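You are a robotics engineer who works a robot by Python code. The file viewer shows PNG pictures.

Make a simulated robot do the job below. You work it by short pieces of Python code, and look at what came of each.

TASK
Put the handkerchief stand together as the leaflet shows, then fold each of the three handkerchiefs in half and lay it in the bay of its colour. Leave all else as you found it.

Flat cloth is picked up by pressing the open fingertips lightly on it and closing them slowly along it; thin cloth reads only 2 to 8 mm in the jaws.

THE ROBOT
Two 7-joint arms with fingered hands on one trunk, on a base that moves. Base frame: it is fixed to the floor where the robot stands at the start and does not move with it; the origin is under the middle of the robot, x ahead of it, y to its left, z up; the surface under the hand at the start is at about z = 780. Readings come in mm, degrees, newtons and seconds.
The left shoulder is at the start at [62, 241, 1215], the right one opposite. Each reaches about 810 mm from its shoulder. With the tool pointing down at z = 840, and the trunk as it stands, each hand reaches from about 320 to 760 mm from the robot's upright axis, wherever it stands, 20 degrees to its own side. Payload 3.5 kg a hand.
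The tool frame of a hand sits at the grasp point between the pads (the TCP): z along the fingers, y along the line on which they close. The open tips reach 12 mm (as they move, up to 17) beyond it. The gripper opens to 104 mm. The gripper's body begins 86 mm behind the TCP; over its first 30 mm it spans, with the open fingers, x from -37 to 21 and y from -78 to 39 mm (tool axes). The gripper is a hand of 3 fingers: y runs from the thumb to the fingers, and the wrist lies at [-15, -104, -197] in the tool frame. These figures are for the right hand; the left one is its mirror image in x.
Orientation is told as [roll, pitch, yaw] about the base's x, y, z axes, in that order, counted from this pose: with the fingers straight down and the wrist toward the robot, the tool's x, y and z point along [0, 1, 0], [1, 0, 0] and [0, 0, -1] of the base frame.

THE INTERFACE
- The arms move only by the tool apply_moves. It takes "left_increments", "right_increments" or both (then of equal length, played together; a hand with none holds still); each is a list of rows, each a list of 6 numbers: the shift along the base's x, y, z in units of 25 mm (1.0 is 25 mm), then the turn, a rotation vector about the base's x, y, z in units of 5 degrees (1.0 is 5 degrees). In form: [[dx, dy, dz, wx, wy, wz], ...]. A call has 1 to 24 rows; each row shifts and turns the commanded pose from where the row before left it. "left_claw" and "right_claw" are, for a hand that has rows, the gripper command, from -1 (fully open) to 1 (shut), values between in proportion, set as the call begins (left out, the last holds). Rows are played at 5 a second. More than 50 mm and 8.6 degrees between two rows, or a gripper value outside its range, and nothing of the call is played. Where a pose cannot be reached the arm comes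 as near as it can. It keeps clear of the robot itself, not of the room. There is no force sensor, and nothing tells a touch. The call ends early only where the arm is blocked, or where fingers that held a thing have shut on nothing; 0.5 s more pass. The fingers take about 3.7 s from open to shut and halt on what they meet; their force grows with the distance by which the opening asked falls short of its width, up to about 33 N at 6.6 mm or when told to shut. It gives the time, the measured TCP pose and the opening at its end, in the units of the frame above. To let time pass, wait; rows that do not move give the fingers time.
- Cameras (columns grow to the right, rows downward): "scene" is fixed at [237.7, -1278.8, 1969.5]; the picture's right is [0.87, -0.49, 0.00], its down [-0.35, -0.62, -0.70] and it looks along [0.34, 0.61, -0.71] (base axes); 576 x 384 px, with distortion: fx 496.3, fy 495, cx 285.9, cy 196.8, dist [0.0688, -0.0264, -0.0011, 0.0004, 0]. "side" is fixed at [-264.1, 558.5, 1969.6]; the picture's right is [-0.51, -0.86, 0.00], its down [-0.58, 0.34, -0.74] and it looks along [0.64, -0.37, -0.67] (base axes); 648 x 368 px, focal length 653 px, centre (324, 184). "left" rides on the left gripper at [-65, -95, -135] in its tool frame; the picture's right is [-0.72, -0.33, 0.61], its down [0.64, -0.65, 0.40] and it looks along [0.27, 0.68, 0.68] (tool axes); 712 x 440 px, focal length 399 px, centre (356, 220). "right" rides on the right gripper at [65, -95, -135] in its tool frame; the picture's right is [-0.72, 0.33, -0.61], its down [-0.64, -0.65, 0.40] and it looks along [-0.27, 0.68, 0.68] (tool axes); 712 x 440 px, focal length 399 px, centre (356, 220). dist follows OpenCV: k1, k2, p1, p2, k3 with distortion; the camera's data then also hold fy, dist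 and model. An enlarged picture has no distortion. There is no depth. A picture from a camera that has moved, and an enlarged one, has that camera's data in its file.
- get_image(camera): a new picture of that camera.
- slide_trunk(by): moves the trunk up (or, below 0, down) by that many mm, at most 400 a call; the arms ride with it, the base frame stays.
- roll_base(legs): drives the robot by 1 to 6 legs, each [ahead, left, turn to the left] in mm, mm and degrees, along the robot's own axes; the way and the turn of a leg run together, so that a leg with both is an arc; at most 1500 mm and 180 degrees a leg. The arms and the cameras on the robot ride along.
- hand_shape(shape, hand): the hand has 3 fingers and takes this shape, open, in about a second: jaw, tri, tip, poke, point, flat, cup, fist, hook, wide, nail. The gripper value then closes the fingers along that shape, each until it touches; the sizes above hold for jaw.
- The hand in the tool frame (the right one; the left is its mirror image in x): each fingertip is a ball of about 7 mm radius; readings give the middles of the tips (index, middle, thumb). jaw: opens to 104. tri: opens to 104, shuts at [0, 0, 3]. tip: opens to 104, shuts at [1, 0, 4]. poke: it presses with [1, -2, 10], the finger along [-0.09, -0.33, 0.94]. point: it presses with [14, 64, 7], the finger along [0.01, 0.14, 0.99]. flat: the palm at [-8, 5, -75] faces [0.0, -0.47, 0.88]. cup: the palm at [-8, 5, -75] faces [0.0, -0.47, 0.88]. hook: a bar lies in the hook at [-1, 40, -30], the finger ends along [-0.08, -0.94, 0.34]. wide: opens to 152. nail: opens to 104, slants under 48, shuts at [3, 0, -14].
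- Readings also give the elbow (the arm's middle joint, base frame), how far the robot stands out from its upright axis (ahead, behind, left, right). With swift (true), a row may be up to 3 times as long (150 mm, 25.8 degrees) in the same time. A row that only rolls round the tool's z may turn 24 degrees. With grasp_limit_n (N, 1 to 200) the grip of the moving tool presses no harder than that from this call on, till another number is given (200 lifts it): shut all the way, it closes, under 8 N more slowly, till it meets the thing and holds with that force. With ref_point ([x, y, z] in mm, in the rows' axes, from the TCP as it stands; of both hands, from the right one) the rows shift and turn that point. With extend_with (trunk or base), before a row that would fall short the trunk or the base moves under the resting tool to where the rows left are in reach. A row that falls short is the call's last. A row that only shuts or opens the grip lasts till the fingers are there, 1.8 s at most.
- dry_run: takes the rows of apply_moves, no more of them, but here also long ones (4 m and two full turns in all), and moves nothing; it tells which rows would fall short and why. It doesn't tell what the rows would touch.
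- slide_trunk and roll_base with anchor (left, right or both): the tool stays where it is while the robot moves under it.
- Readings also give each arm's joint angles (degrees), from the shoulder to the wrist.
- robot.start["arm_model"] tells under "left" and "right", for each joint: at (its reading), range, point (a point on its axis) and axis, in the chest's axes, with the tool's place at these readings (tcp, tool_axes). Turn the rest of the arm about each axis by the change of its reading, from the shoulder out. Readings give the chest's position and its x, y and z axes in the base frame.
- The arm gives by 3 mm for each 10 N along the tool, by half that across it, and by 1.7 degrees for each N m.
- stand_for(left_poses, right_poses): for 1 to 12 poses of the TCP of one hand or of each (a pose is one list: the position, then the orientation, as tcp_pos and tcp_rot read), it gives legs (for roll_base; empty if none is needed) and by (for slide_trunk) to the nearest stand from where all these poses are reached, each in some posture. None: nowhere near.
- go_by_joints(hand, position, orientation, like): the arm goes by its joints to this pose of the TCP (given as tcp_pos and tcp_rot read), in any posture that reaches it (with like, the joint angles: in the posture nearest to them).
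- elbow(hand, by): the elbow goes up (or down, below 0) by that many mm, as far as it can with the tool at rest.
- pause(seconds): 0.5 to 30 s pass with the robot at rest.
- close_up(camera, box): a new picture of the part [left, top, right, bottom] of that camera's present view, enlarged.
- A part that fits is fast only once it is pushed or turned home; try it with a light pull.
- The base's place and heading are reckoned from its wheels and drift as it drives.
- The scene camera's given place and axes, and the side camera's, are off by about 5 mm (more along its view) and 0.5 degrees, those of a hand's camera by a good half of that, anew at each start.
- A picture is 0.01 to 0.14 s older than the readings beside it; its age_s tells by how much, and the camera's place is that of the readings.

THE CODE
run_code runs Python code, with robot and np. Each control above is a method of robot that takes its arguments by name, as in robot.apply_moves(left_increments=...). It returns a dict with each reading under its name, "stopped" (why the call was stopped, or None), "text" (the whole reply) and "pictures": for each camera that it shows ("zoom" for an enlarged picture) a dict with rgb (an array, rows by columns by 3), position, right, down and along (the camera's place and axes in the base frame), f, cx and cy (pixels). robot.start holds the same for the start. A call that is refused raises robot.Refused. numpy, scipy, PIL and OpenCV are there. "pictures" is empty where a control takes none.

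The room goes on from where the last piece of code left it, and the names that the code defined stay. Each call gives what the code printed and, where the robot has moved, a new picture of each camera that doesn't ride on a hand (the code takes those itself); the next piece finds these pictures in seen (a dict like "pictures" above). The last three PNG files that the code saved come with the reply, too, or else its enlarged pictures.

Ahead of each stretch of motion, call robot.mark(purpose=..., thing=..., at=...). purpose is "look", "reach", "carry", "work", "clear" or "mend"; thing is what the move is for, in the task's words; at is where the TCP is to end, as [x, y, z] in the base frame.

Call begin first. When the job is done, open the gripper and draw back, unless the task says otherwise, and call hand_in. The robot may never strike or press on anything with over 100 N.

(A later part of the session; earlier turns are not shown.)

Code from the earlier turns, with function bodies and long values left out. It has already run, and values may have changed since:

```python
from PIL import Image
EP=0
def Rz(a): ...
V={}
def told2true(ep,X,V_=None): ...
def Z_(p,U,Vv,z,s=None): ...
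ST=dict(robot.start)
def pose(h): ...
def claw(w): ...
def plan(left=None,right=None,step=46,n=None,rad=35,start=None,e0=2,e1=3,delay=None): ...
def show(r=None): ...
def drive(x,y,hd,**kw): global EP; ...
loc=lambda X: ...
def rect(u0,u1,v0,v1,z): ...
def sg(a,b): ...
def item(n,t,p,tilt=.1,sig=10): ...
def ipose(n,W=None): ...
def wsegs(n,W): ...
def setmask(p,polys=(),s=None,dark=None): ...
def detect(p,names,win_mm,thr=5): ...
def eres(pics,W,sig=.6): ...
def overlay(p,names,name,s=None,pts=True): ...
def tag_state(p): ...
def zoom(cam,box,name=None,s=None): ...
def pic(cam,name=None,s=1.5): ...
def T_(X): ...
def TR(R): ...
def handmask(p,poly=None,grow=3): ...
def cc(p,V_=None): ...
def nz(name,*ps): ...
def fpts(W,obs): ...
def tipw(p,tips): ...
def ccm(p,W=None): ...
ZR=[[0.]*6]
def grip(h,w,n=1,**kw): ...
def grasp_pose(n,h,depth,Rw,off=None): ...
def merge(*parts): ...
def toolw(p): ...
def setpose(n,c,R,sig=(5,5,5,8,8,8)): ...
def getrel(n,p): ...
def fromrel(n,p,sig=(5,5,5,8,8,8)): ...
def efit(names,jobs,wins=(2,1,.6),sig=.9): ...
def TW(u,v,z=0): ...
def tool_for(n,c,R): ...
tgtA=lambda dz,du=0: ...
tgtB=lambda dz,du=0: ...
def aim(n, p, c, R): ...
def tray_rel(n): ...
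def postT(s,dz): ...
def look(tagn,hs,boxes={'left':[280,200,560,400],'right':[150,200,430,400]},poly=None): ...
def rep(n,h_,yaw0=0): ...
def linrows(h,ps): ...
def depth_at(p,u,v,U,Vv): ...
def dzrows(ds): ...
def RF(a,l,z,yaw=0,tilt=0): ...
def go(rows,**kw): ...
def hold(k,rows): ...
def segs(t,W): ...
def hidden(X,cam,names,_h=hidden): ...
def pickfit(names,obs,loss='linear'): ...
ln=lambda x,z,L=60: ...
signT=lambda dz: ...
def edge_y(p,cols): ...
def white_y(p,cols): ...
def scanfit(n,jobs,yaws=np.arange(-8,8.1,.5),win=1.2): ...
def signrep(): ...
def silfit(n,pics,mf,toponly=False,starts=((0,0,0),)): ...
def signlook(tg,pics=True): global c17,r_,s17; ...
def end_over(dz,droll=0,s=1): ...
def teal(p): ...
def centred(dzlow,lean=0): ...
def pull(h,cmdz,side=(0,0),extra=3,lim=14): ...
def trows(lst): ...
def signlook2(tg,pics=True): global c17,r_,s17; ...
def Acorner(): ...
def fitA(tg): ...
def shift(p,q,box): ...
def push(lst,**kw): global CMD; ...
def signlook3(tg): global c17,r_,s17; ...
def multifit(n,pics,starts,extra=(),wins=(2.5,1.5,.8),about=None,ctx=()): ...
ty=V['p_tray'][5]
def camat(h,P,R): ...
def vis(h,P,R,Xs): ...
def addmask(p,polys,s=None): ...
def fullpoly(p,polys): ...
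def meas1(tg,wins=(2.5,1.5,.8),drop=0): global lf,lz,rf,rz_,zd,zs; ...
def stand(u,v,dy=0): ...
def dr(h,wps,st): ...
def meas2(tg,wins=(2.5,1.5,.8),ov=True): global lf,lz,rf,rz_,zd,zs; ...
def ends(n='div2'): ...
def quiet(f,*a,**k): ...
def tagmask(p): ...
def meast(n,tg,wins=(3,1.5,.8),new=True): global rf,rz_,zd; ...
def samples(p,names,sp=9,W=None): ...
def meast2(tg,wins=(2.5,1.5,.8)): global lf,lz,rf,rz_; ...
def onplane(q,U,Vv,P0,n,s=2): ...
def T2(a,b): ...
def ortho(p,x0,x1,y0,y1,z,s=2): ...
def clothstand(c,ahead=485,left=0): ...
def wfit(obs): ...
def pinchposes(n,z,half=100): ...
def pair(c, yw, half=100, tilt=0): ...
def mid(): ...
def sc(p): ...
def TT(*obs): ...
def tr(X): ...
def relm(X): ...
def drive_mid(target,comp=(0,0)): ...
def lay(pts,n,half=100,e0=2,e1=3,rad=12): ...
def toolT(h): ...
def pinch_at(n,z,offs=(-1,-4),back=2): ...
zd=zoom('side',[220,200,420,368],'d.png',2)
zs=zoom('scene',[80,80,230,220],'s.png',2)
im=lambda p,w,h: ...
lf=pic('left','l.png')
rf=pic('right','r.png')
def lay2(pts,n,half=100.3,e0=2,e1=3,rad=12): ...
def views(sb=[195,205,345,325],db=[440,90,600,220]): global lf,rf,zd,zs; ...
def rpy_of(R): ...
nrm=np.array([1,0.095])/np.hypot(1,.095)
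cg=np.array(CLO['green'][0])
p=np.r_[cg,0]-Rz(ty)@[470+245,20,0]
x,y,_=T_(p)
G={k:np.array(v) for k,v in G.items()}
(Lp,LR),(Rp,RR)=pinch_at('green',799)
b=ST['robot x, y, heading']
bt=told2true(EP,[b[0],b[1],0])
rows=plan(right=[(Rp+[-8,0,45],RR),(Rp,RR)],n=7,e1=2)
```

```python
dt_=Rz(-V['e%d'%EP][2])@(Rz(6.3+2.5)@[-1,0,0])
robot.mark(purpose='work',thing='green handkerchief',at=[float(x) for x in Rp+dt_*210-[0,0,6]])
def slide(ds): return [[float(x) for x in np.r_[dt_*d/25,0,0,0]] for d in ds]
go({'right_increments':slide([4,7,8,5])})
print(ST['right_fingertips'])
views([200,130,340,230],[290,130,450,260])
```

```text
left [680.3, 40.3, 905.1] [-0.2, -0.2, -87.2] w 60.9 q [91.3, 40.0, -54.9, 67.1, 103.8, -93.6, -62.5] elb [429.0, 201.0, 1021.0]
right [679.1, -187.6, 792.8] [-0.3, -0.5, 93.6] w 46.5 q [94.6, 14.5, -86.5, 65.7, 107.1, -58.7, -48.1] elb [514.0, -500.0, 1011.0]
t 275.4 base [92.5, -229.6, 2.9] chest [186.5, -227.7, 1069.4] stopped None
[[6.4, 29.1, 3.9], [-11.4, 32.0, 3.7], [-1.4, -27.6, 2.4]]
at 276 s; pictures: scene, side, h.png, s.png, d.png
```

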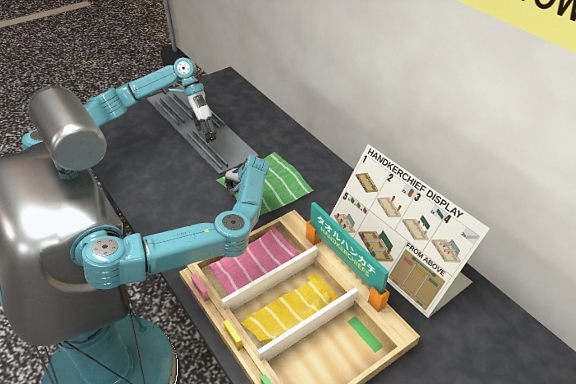

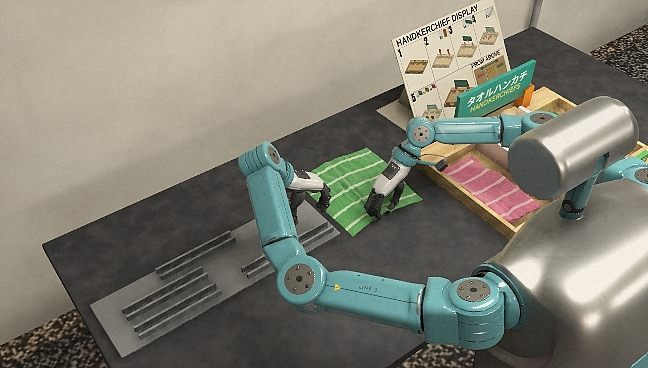

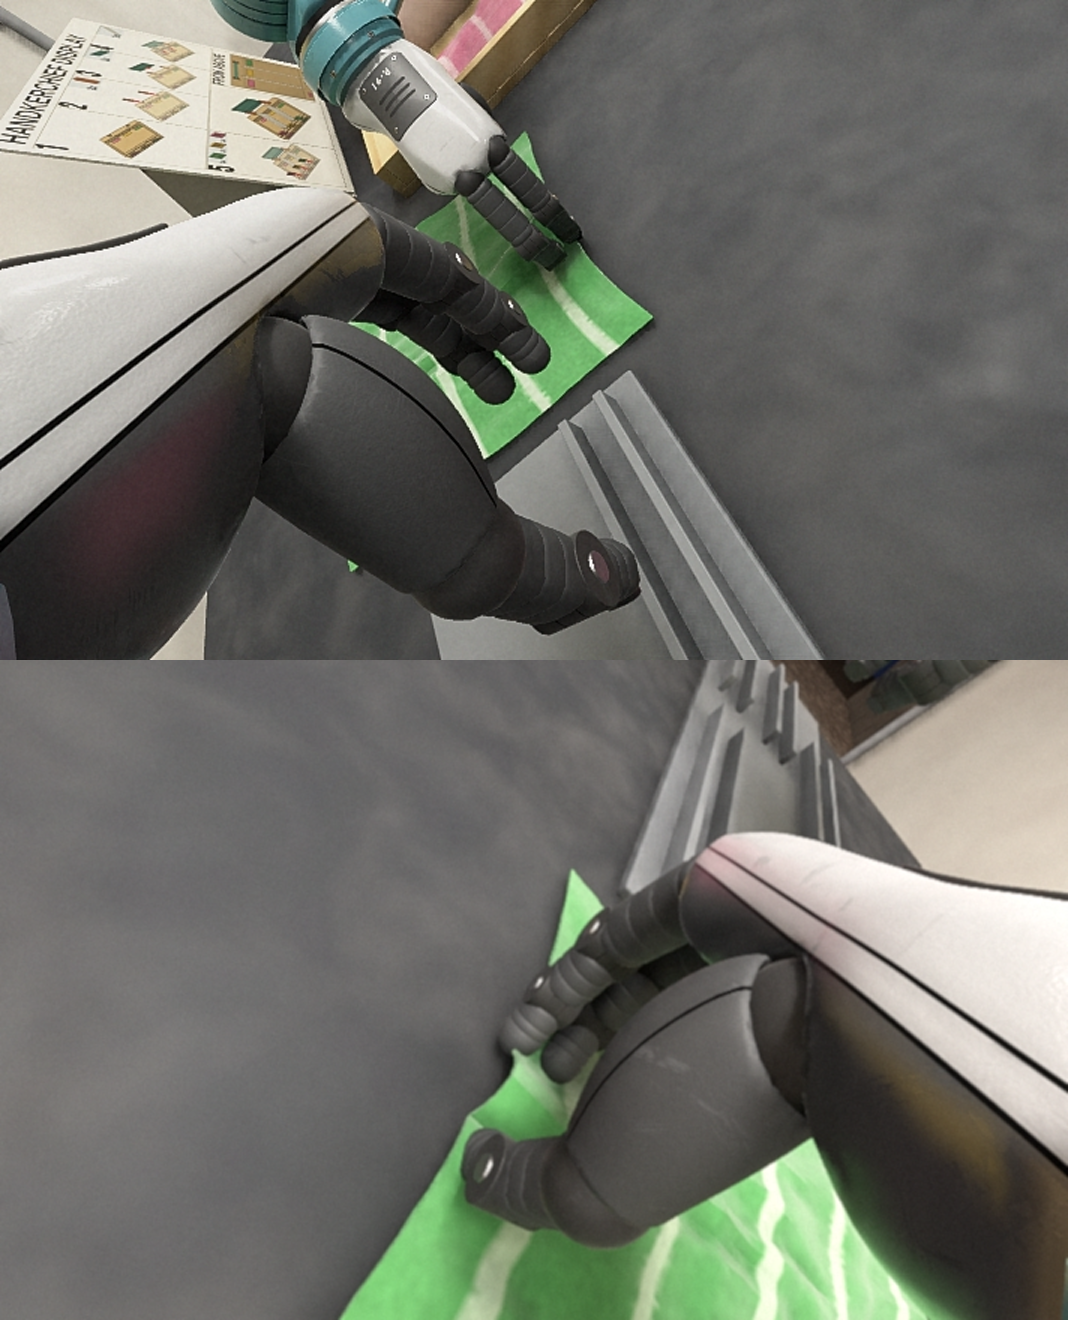

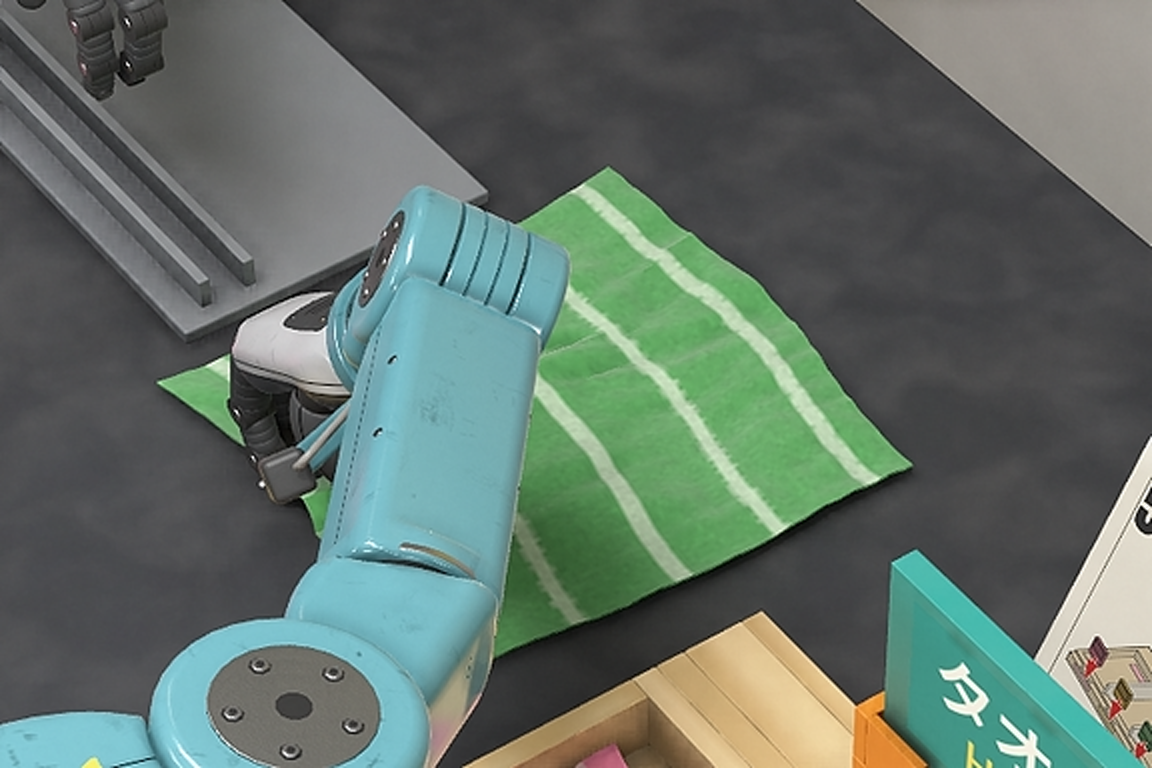

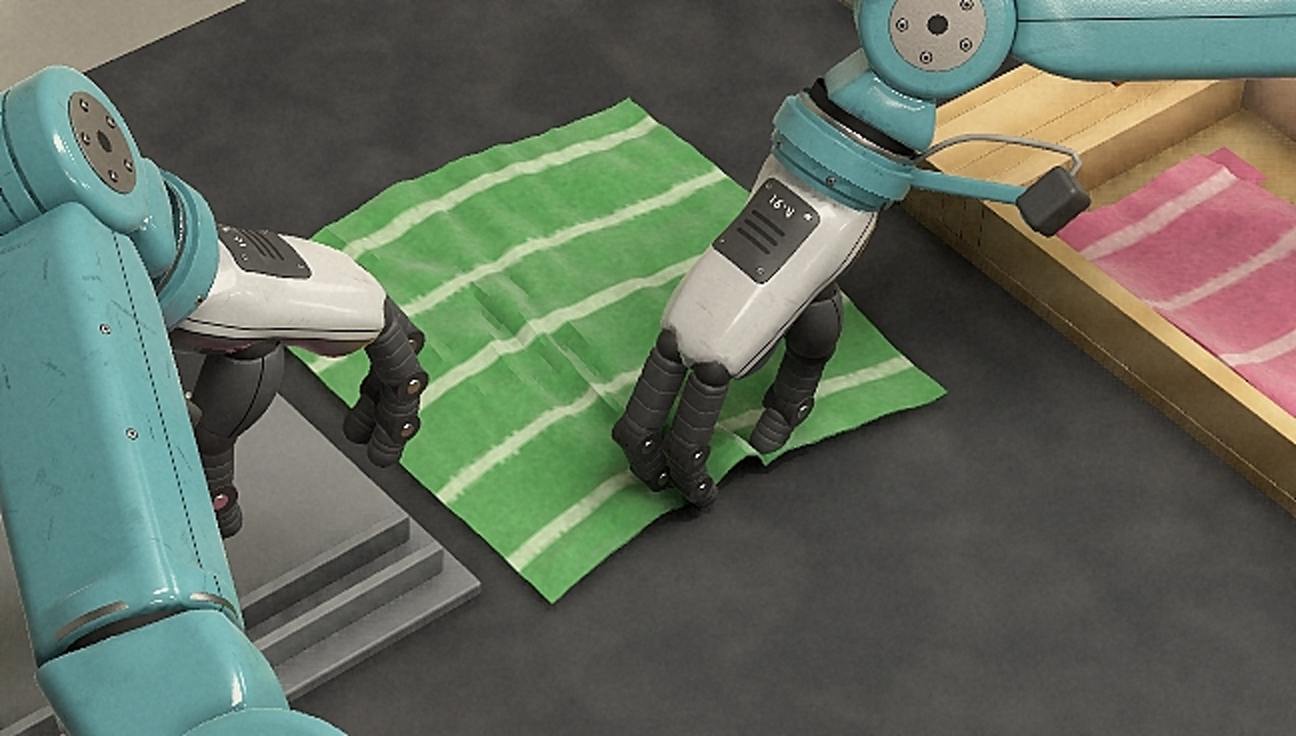

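```python
NL=TT((zs,157,384),(zd,552,603),(lf,654,317),(rf,573,869-660));print(NL)
NR=TT((zd,947,393),(lf,526,131));print(NR)
FR=TT((zs,913,466),(zd,630,98));print(FR)
FLc=TT((zs,609,167),(lf,353,572));print(FLc)
P=np.array([NL[0],NR[0],FR[0],FLc[0]]);print(np.linalg.norm(P-np.roll(P,1,0),axis=1))
cg2=P.mean(0);dd=(P[2]+P[3]-P[0]-P[1])/2;yw=np.degrees(np.arctan2(dd[1],dd[0]));print(cg2,yw)
print('tool rel',Rz(-yw)@(toolT('right')-cg2))
```

```text
(array([642.9, -59.8, 786.3]), [0.6, 0.3, 0.3, 0.5])
(array([ 660.5, -285.6,  786.9]), [0.4, 0.4])
(array([ 912.3, -277. ,  787.5]), [0.1, 0.1])
(array([892.2, -30.8, 788.1]), [0.6, 0.6])
[250.99 226.49 251.95 247.02]
[ 776.97 -163.3   787.2 ] 4.29114308144062
Traceback (most recent call last):
  File "code183", line 7, in <module>
    print('tool rel',Rz(-yw)@(toolT('right')-cg2))
                              ~~~~~~~~~~~~~~^~~~
ValueError: setting an array element with a sequence. The requested array has an inhomogeneous shape after 2 dimensions. The detected shape was (2, 3) + inhomogeneous part.
at 276 s; pictures: none, as the robot has not moved
```

```python
print(Rz(-yw)@(toolT('right')[0]-cg2))
go({'right_increments':ZR*3},right_claw=1,grasp_limit_n=20)
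print(ST['right_fingertips'])
views([200,130,340,230],[290,130,450,260])
```

```text
[-105.51   -6.77    5.6 ]
left [680.3, 40.8, 905.2] [-0.2, -0.2, -87.2] w 60.9 q [91.3, 40.0, -54.9, 67.1, 103.8, -93.6, -62.5] elb [429.0, 201.0, 1021.0]
right [678.0, -186.0, 791.8] [-0.1, -0.8, 93.6] w 12.9 q [94.4, 14.4, -86.5, 65.8, 107.2, -58.6, -48.2] elb [514.0, -500.0, 1010.0]
t 277.2 base [92.5, -229.6, 2.9] chest [186.6, -227.3, 1069.4] stopped None
[[5.6, 9.4, 2.0], [-11.9, 10.8, 3.0], [1.2, -4.0, -1.0]]
at 277 s; pictures: scene, side, h.png, s.png, d.png
```

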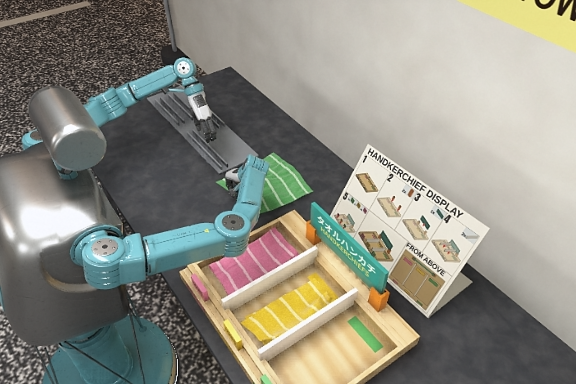

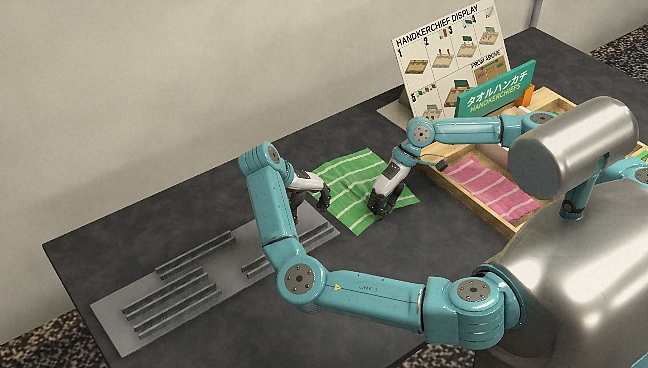

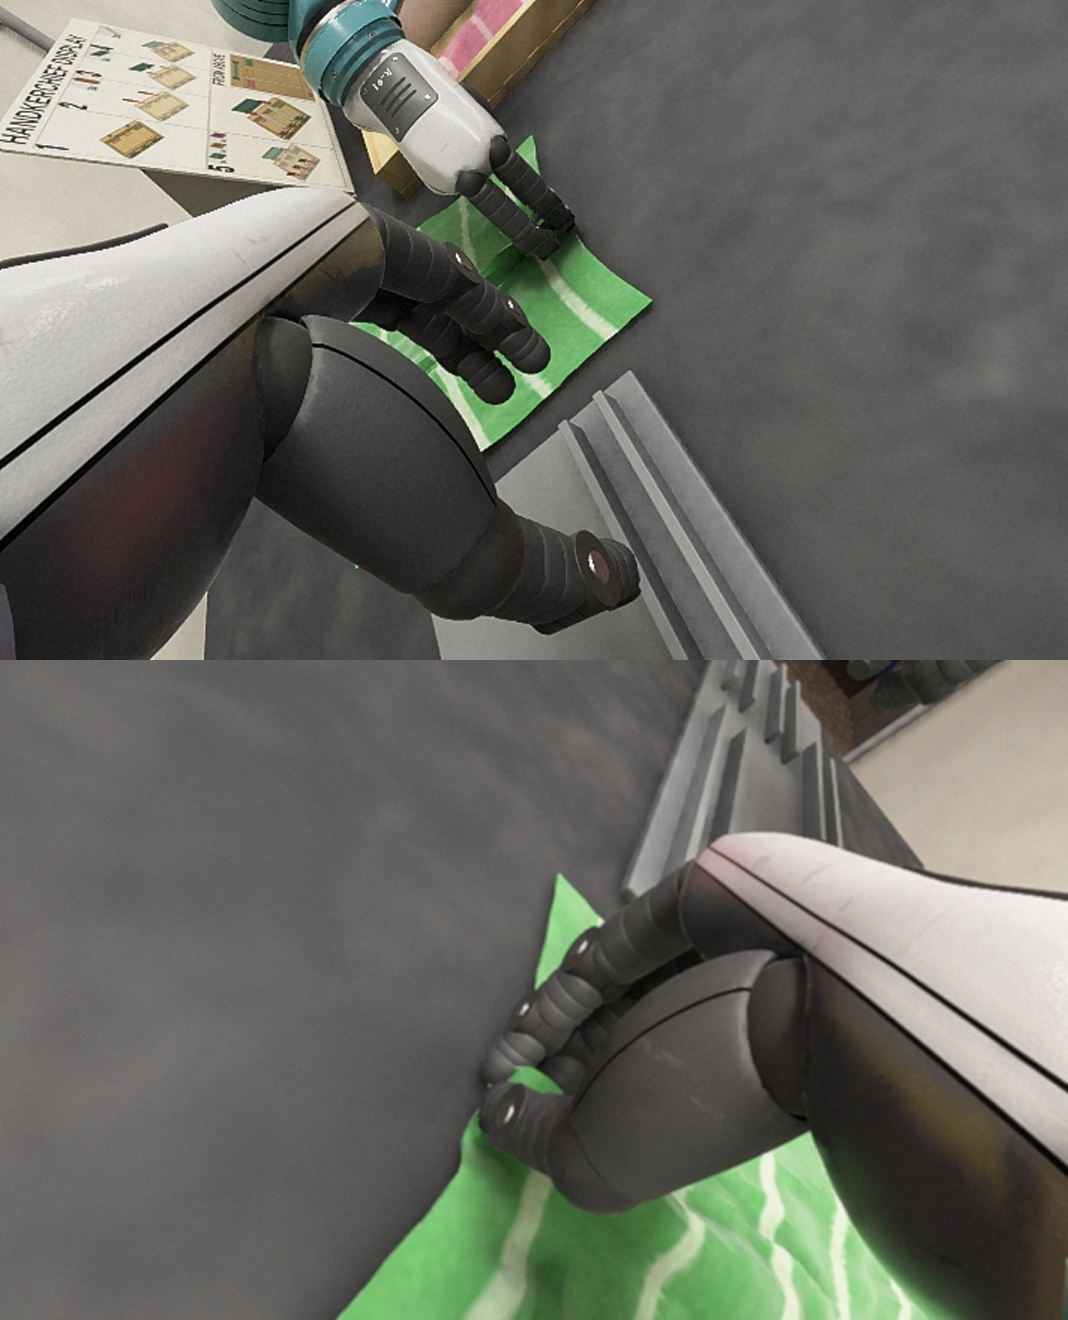

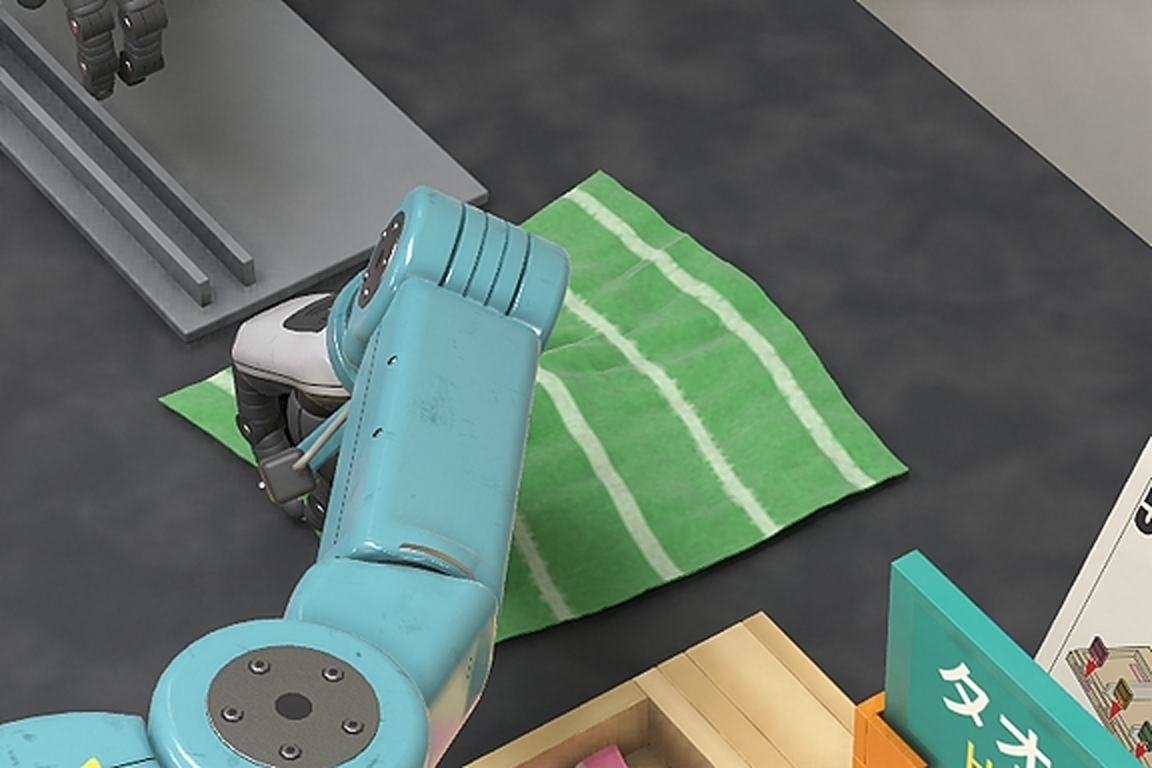

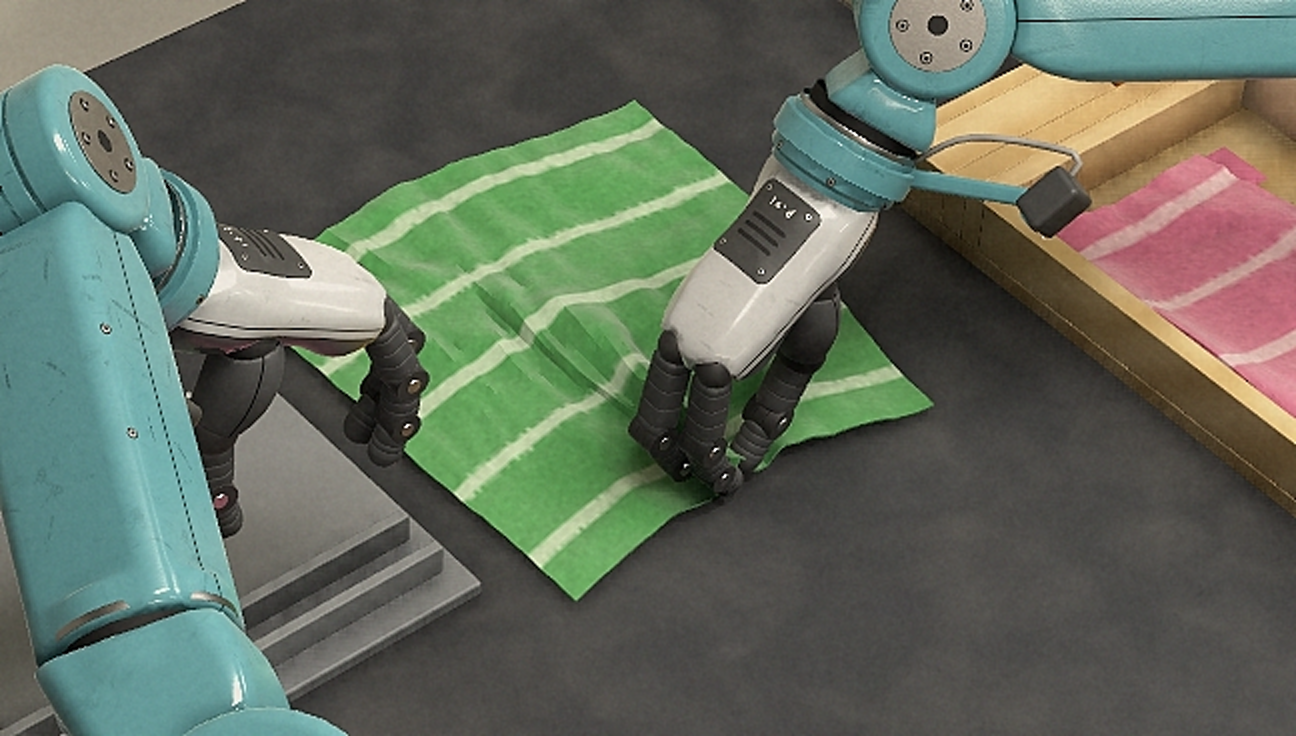

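```python
def slide2(lst): return [[float(x) for x in np.r_[dt_*d/25+[0,0,z/25],0,0,0]] for d,z in lst]
go({'right_increments':slide2([(0,3),(2,4),(7,3),(12,1),(15,0),(10,0)])})
print(ST['right_fingertips'])
views([200,130,340,230],[290,130,450,260])
```

```text
left [680.6, 40.8, 905.0] [-0.2, -0.2, -87.2] w 60.9 q [91.3, 40.1, -54.9, 67.2, 103.8, -93.6, -62.5] elb [429.0, 201.0, 1021.0]
right [632.2, -191.0, 801.9] [0.1, -0.9, 94.1] w 7.0 q [96.2, 21.2, -89.1, 82.7, 104.0, -54.6, -37.4] elb [509.0, -535.0, 1018.0]
t 278.9 base [92.5, -229.6, 2.9] chest [187.1, -227.2, 1069.0] stopped None
[[5.3, 9.9, 4.4], [-11.6, 8.8, 3.2], [0.6, -3.4, 0.1]]
at 279 s; pictures: scene, side, h.png, s.png, d.png
```

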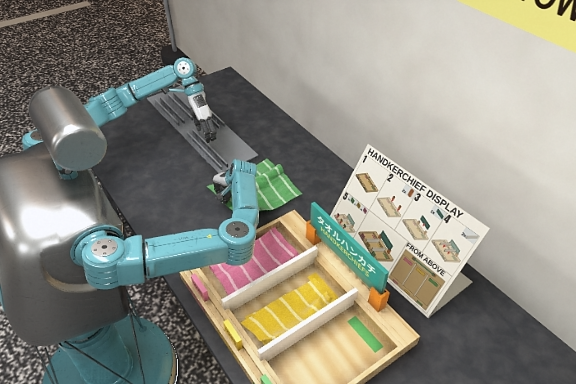

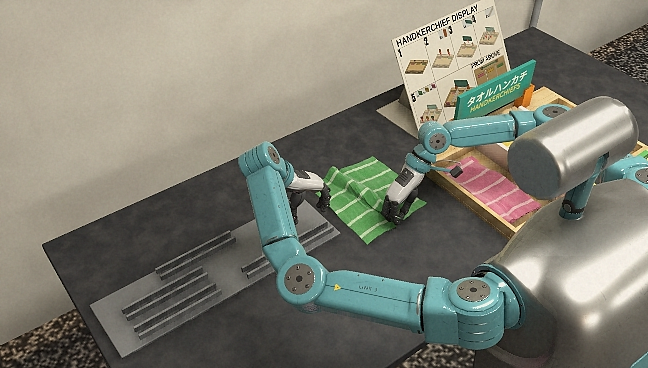

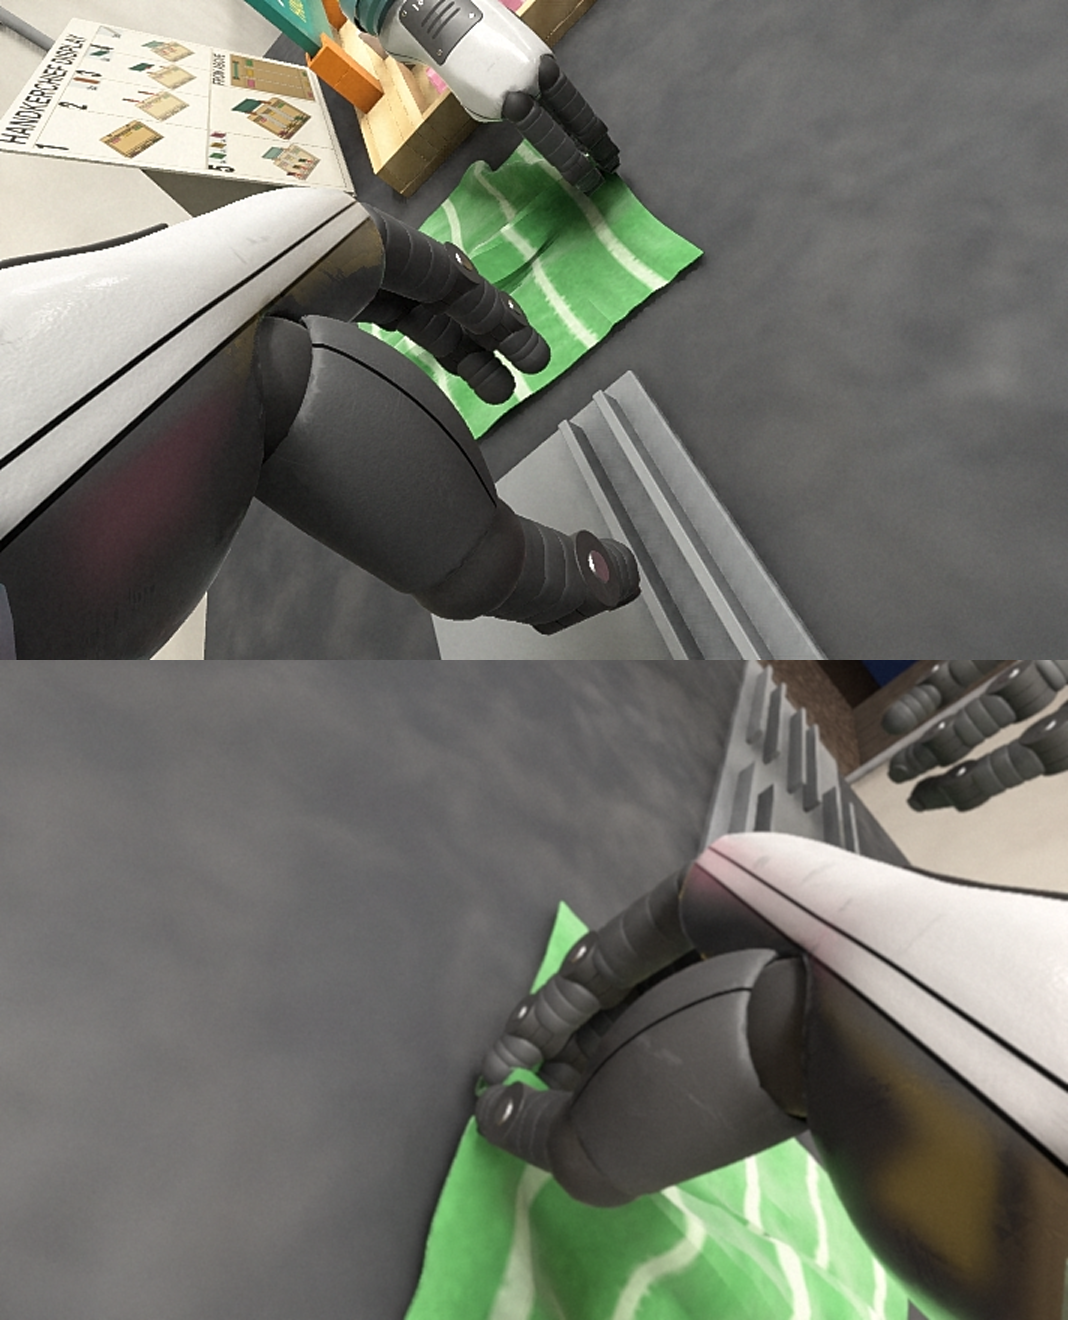

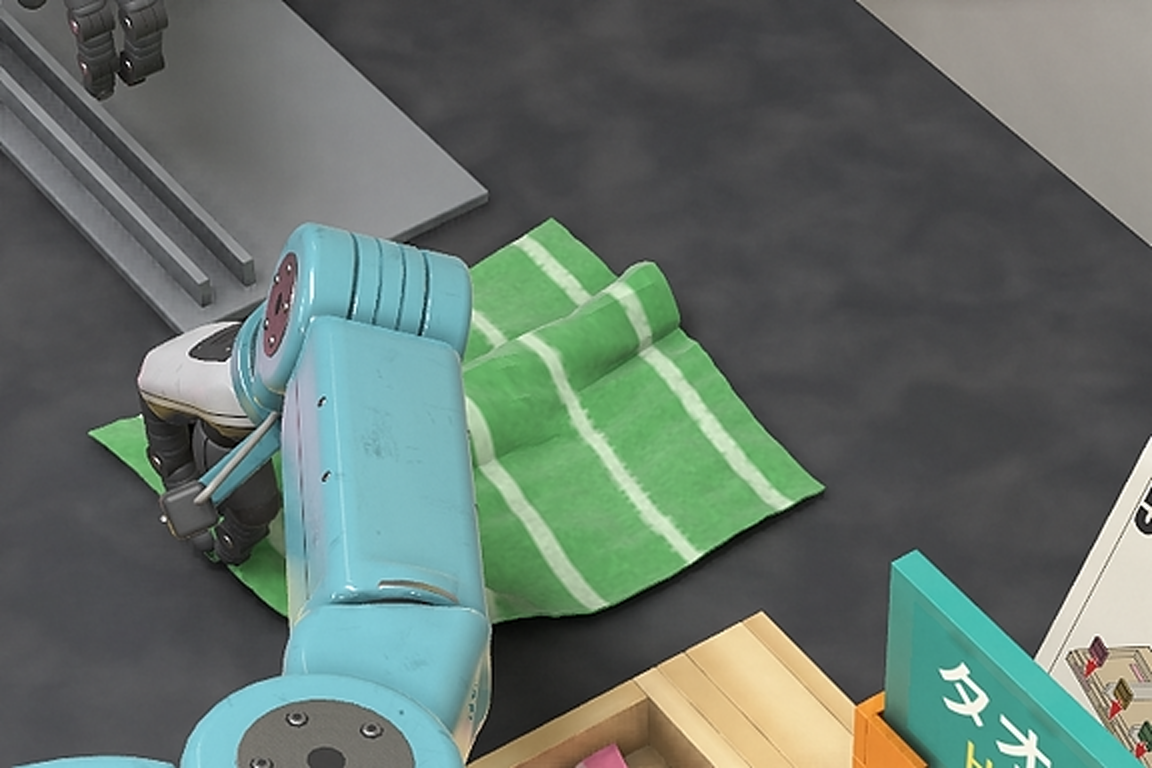

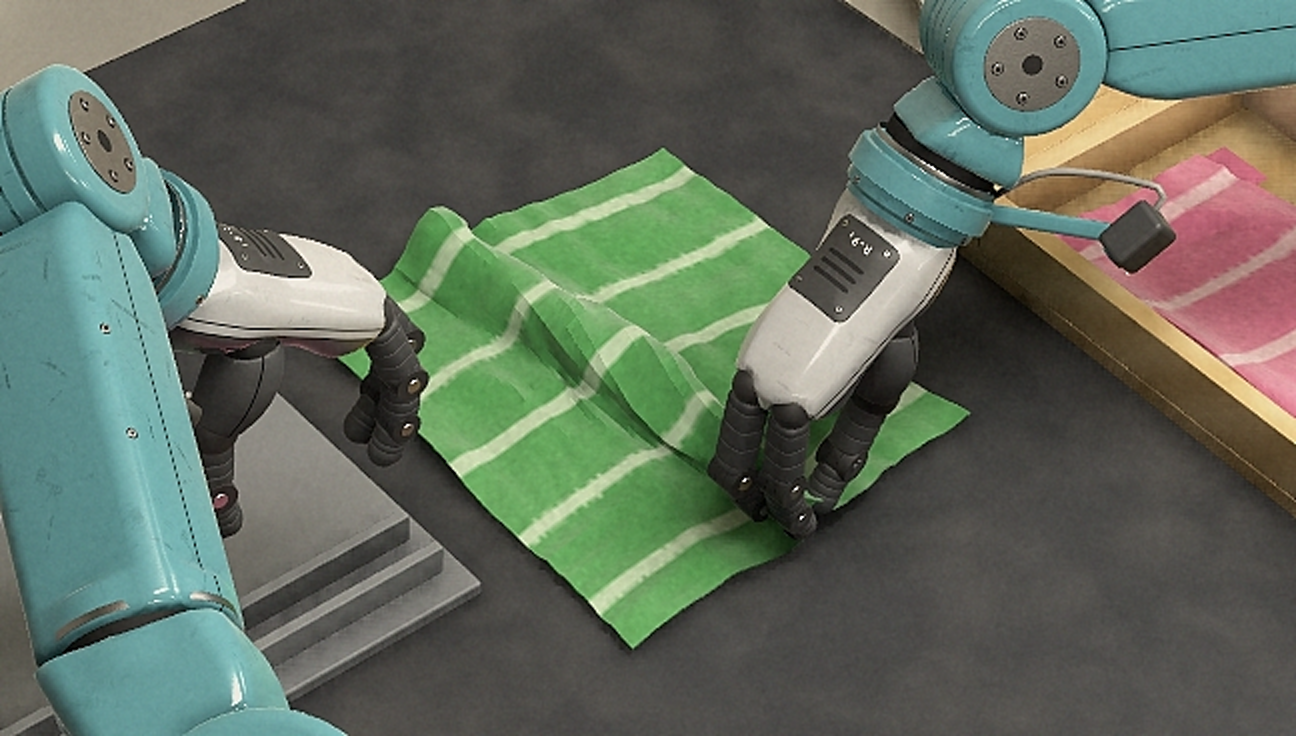

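```python
tp=toolT('right')[0]
def rel(X): return (Rz(-6)@(np.array(X)-[tp[0],tp[1],781.3])).round(0)
print('NL',rel(TT((zs,88,433),(zd,633,649),(lf,703,254))[0]))
print('NR',rel(Z_(zd,970,412,786)))
print('FR',rel(TT((zs,825,488),(zd,664,148))[0]))
print('FL',rel(Z_(zs,552,218,787)))
r_=TT((zs,645,262),(zd,440,207));print('crest',rel(r_[0]),r_[1])
print('base right',rel(Z_(zs,681,329,787)),'base left',rel(Z_(zd,387,277,787)))
r_=TT((zs,528,336),(zd,548,283));print('crest2',rel(r_[0]),r_[1])
r_=TT((zs,618,284),(zd,462,230));print('crest1',rel(r_[0]),r_[1])
```

```text
NL [-11. 110.   5.]
NR [  10. -106.    5.]
FR [ 235. -112.    7.]
FL [239. 110.   6.]
crest [235.  27.  40.] [0.0, 0.0]
base right [244.  11.   6.] base left [241.  54.   6.]
crest2 [165.  18.  38.] [0.2, 0.2]
crest1 [220.  26.  36.] [0.2, 0.2]
at 279 s; pictures: none, as the robot has not moved
```

```python
p0,R_0=pose('right')
dt_=Rz(-V['e%d'%EP][2])@(Rz(5)@[-1,0,0])
rows=plan(left=[RF(620,150,875,-90)],right=[(p0+dt_*125+[0,0,-3],R_0)],n=10)
go(rows)
views([170,140,310,240],[310,150,470,280])
```

```text
left [703.3, -48.6, 875.0] [-0.2, -0.2, -87.2] w 60.9 q [89.9, 28.8, -57.0, 64.6, 98.3, -87.0, -57.6] elb [459.0, 151.0, 1006.0]
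right [507.9, -196.6, 799.1] [0.1, -0.9, 94.1] w 6.3 q [98.1, 29.9, -95.6, 115.2, 85.0, -46.6, -7.2] elb [497.0, -579.0, 1027.0]
t 281.5 base [92.5, -229.6, 2.9] chest [187.0, -227.3, 1068.8] stopped None
at 282 s; pictures: scene, side, h.png, s.png, d.png
```

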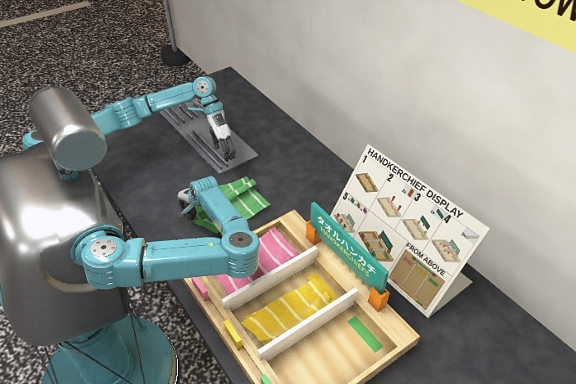

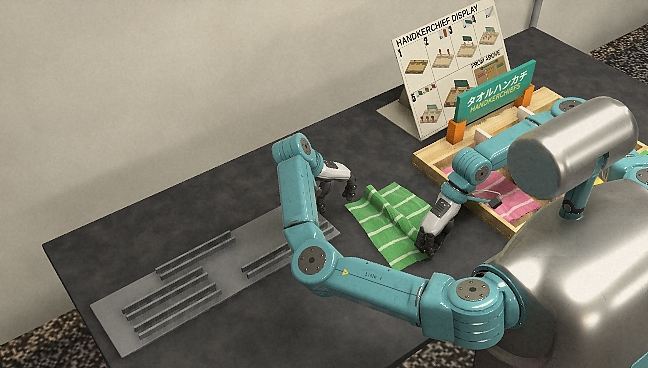

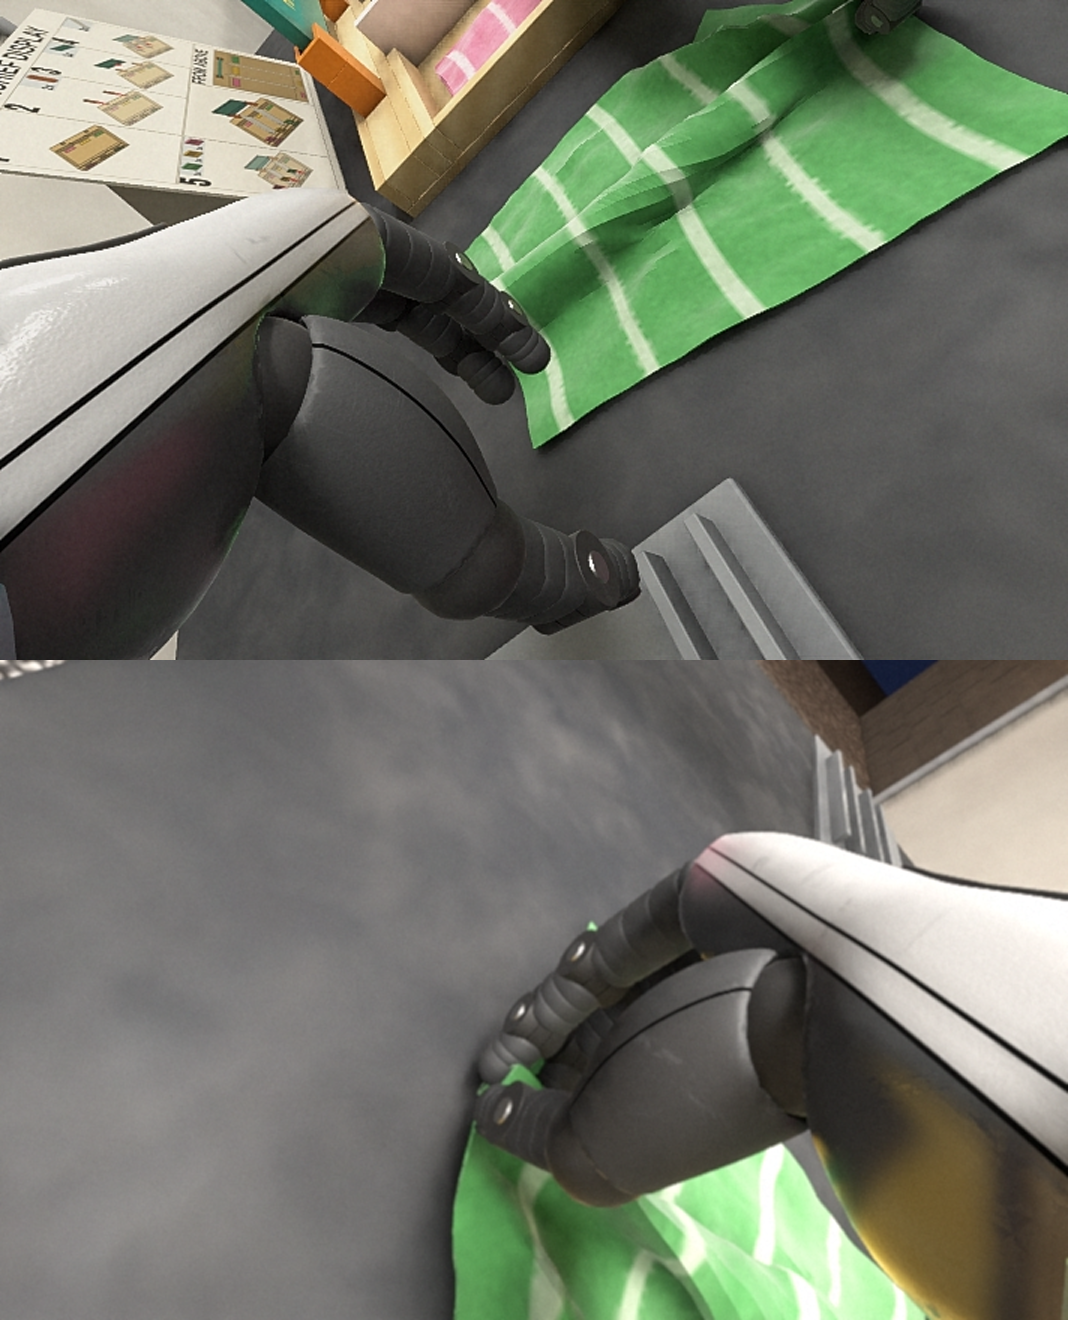

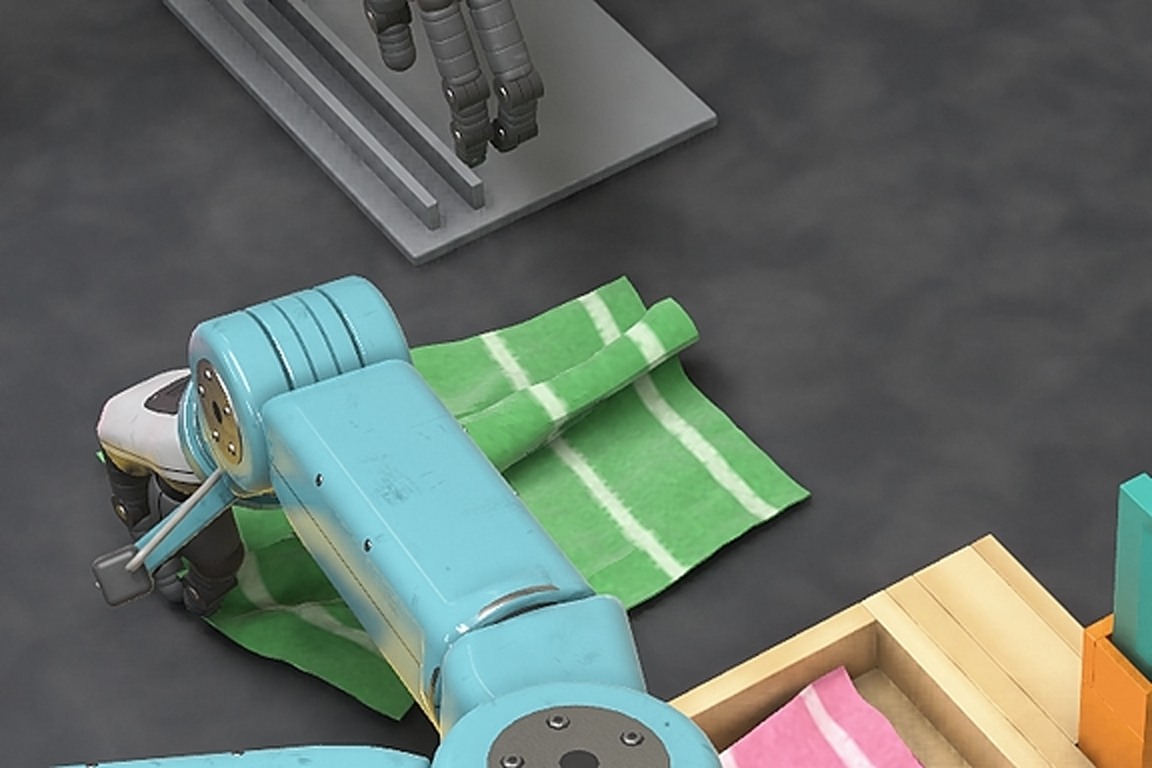

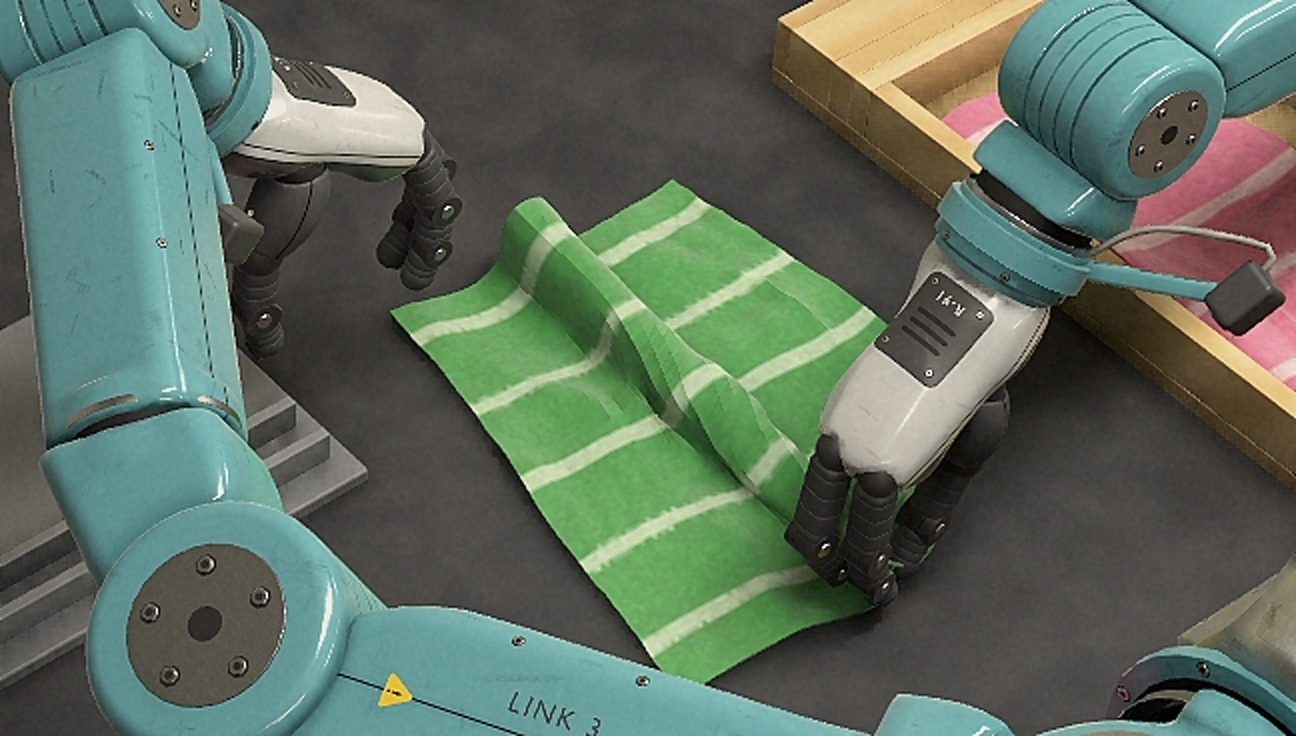

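```python
tp=toolT('right')[0];print(tp)
r_=TT((zs,626,276),(zd,390,314),(lf,535,448));FLc=r_[0];print('FL',rel(r_[0]),r_[1])
r_=TT((zs,811,494),(zd,671,180));FRc=r_[0];print('FR',rel(r_[0]),r_[1])
r_=TT((zs,668,297),(zd,527,198));print('crest',rel(r_[0]),r_[1])
r_=TT((zs,698,338),(zd,548,202));print('overhang',rel(r_[0]),r_[1])
print('base right',rel(Z_(zs,684,372,787)),'base left',rel(Z_(zd,497,265,790)),rel(Z_(zd,470,285,787)))
print('NR',rel(Z_(zs,401,720,786)),'NL',rel(Z_(lf,1075,100,786)),rel(Z_(rf,593,921-660,786)))
for U,Vv in[(413,345),(450,328),(490,315),(522,298)]: print('stripe1 L',rel(Z_(zd,U,Vv,787)))
for U,Vv in[(640,387),(700,445),(770,516)]: print('stripe1 R',rel(Z_(zs,U,Vv,787)))
z1=zoom('scene',[232,165,272,195]);Image.fromarray(im(z1,1152,768)).save('s.png')
z2=zoom('side',[342,170,402,215]);Image.fromarray(im(z2,1296,736)).save('d.png')
```

```text
[ 501.61 -194.29  799.1 ]
FL [252.  70.   7.] [0.5, 0.9, 0.6]
FR [244. -92.   6.] [0.1, 0.1]
crest [236.   5.  53.] [0.3, 0.3]
overhang [240. -12.  39.] [0.2, 0.2]
base right [241.   3.   6.] base left [246.  12.   9.] [245.  29.   6.]
NR [ 36. -99.   5.] NL [ 6. 99.  5.] [  5. 112.   5.]
stripe1 L [230.  74.   6.]
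stripe1 L [229.  53.   6.]
stripe1 L [225.  34.   6.]
stripe1 L [225.  15.   6.]
stripe1 R [220.   7.   6.]
stripe1 R [222. -39.   6.]
stripe1 R [223. -93.   6.]
at 282 s; pictures: s.png, d.png
```

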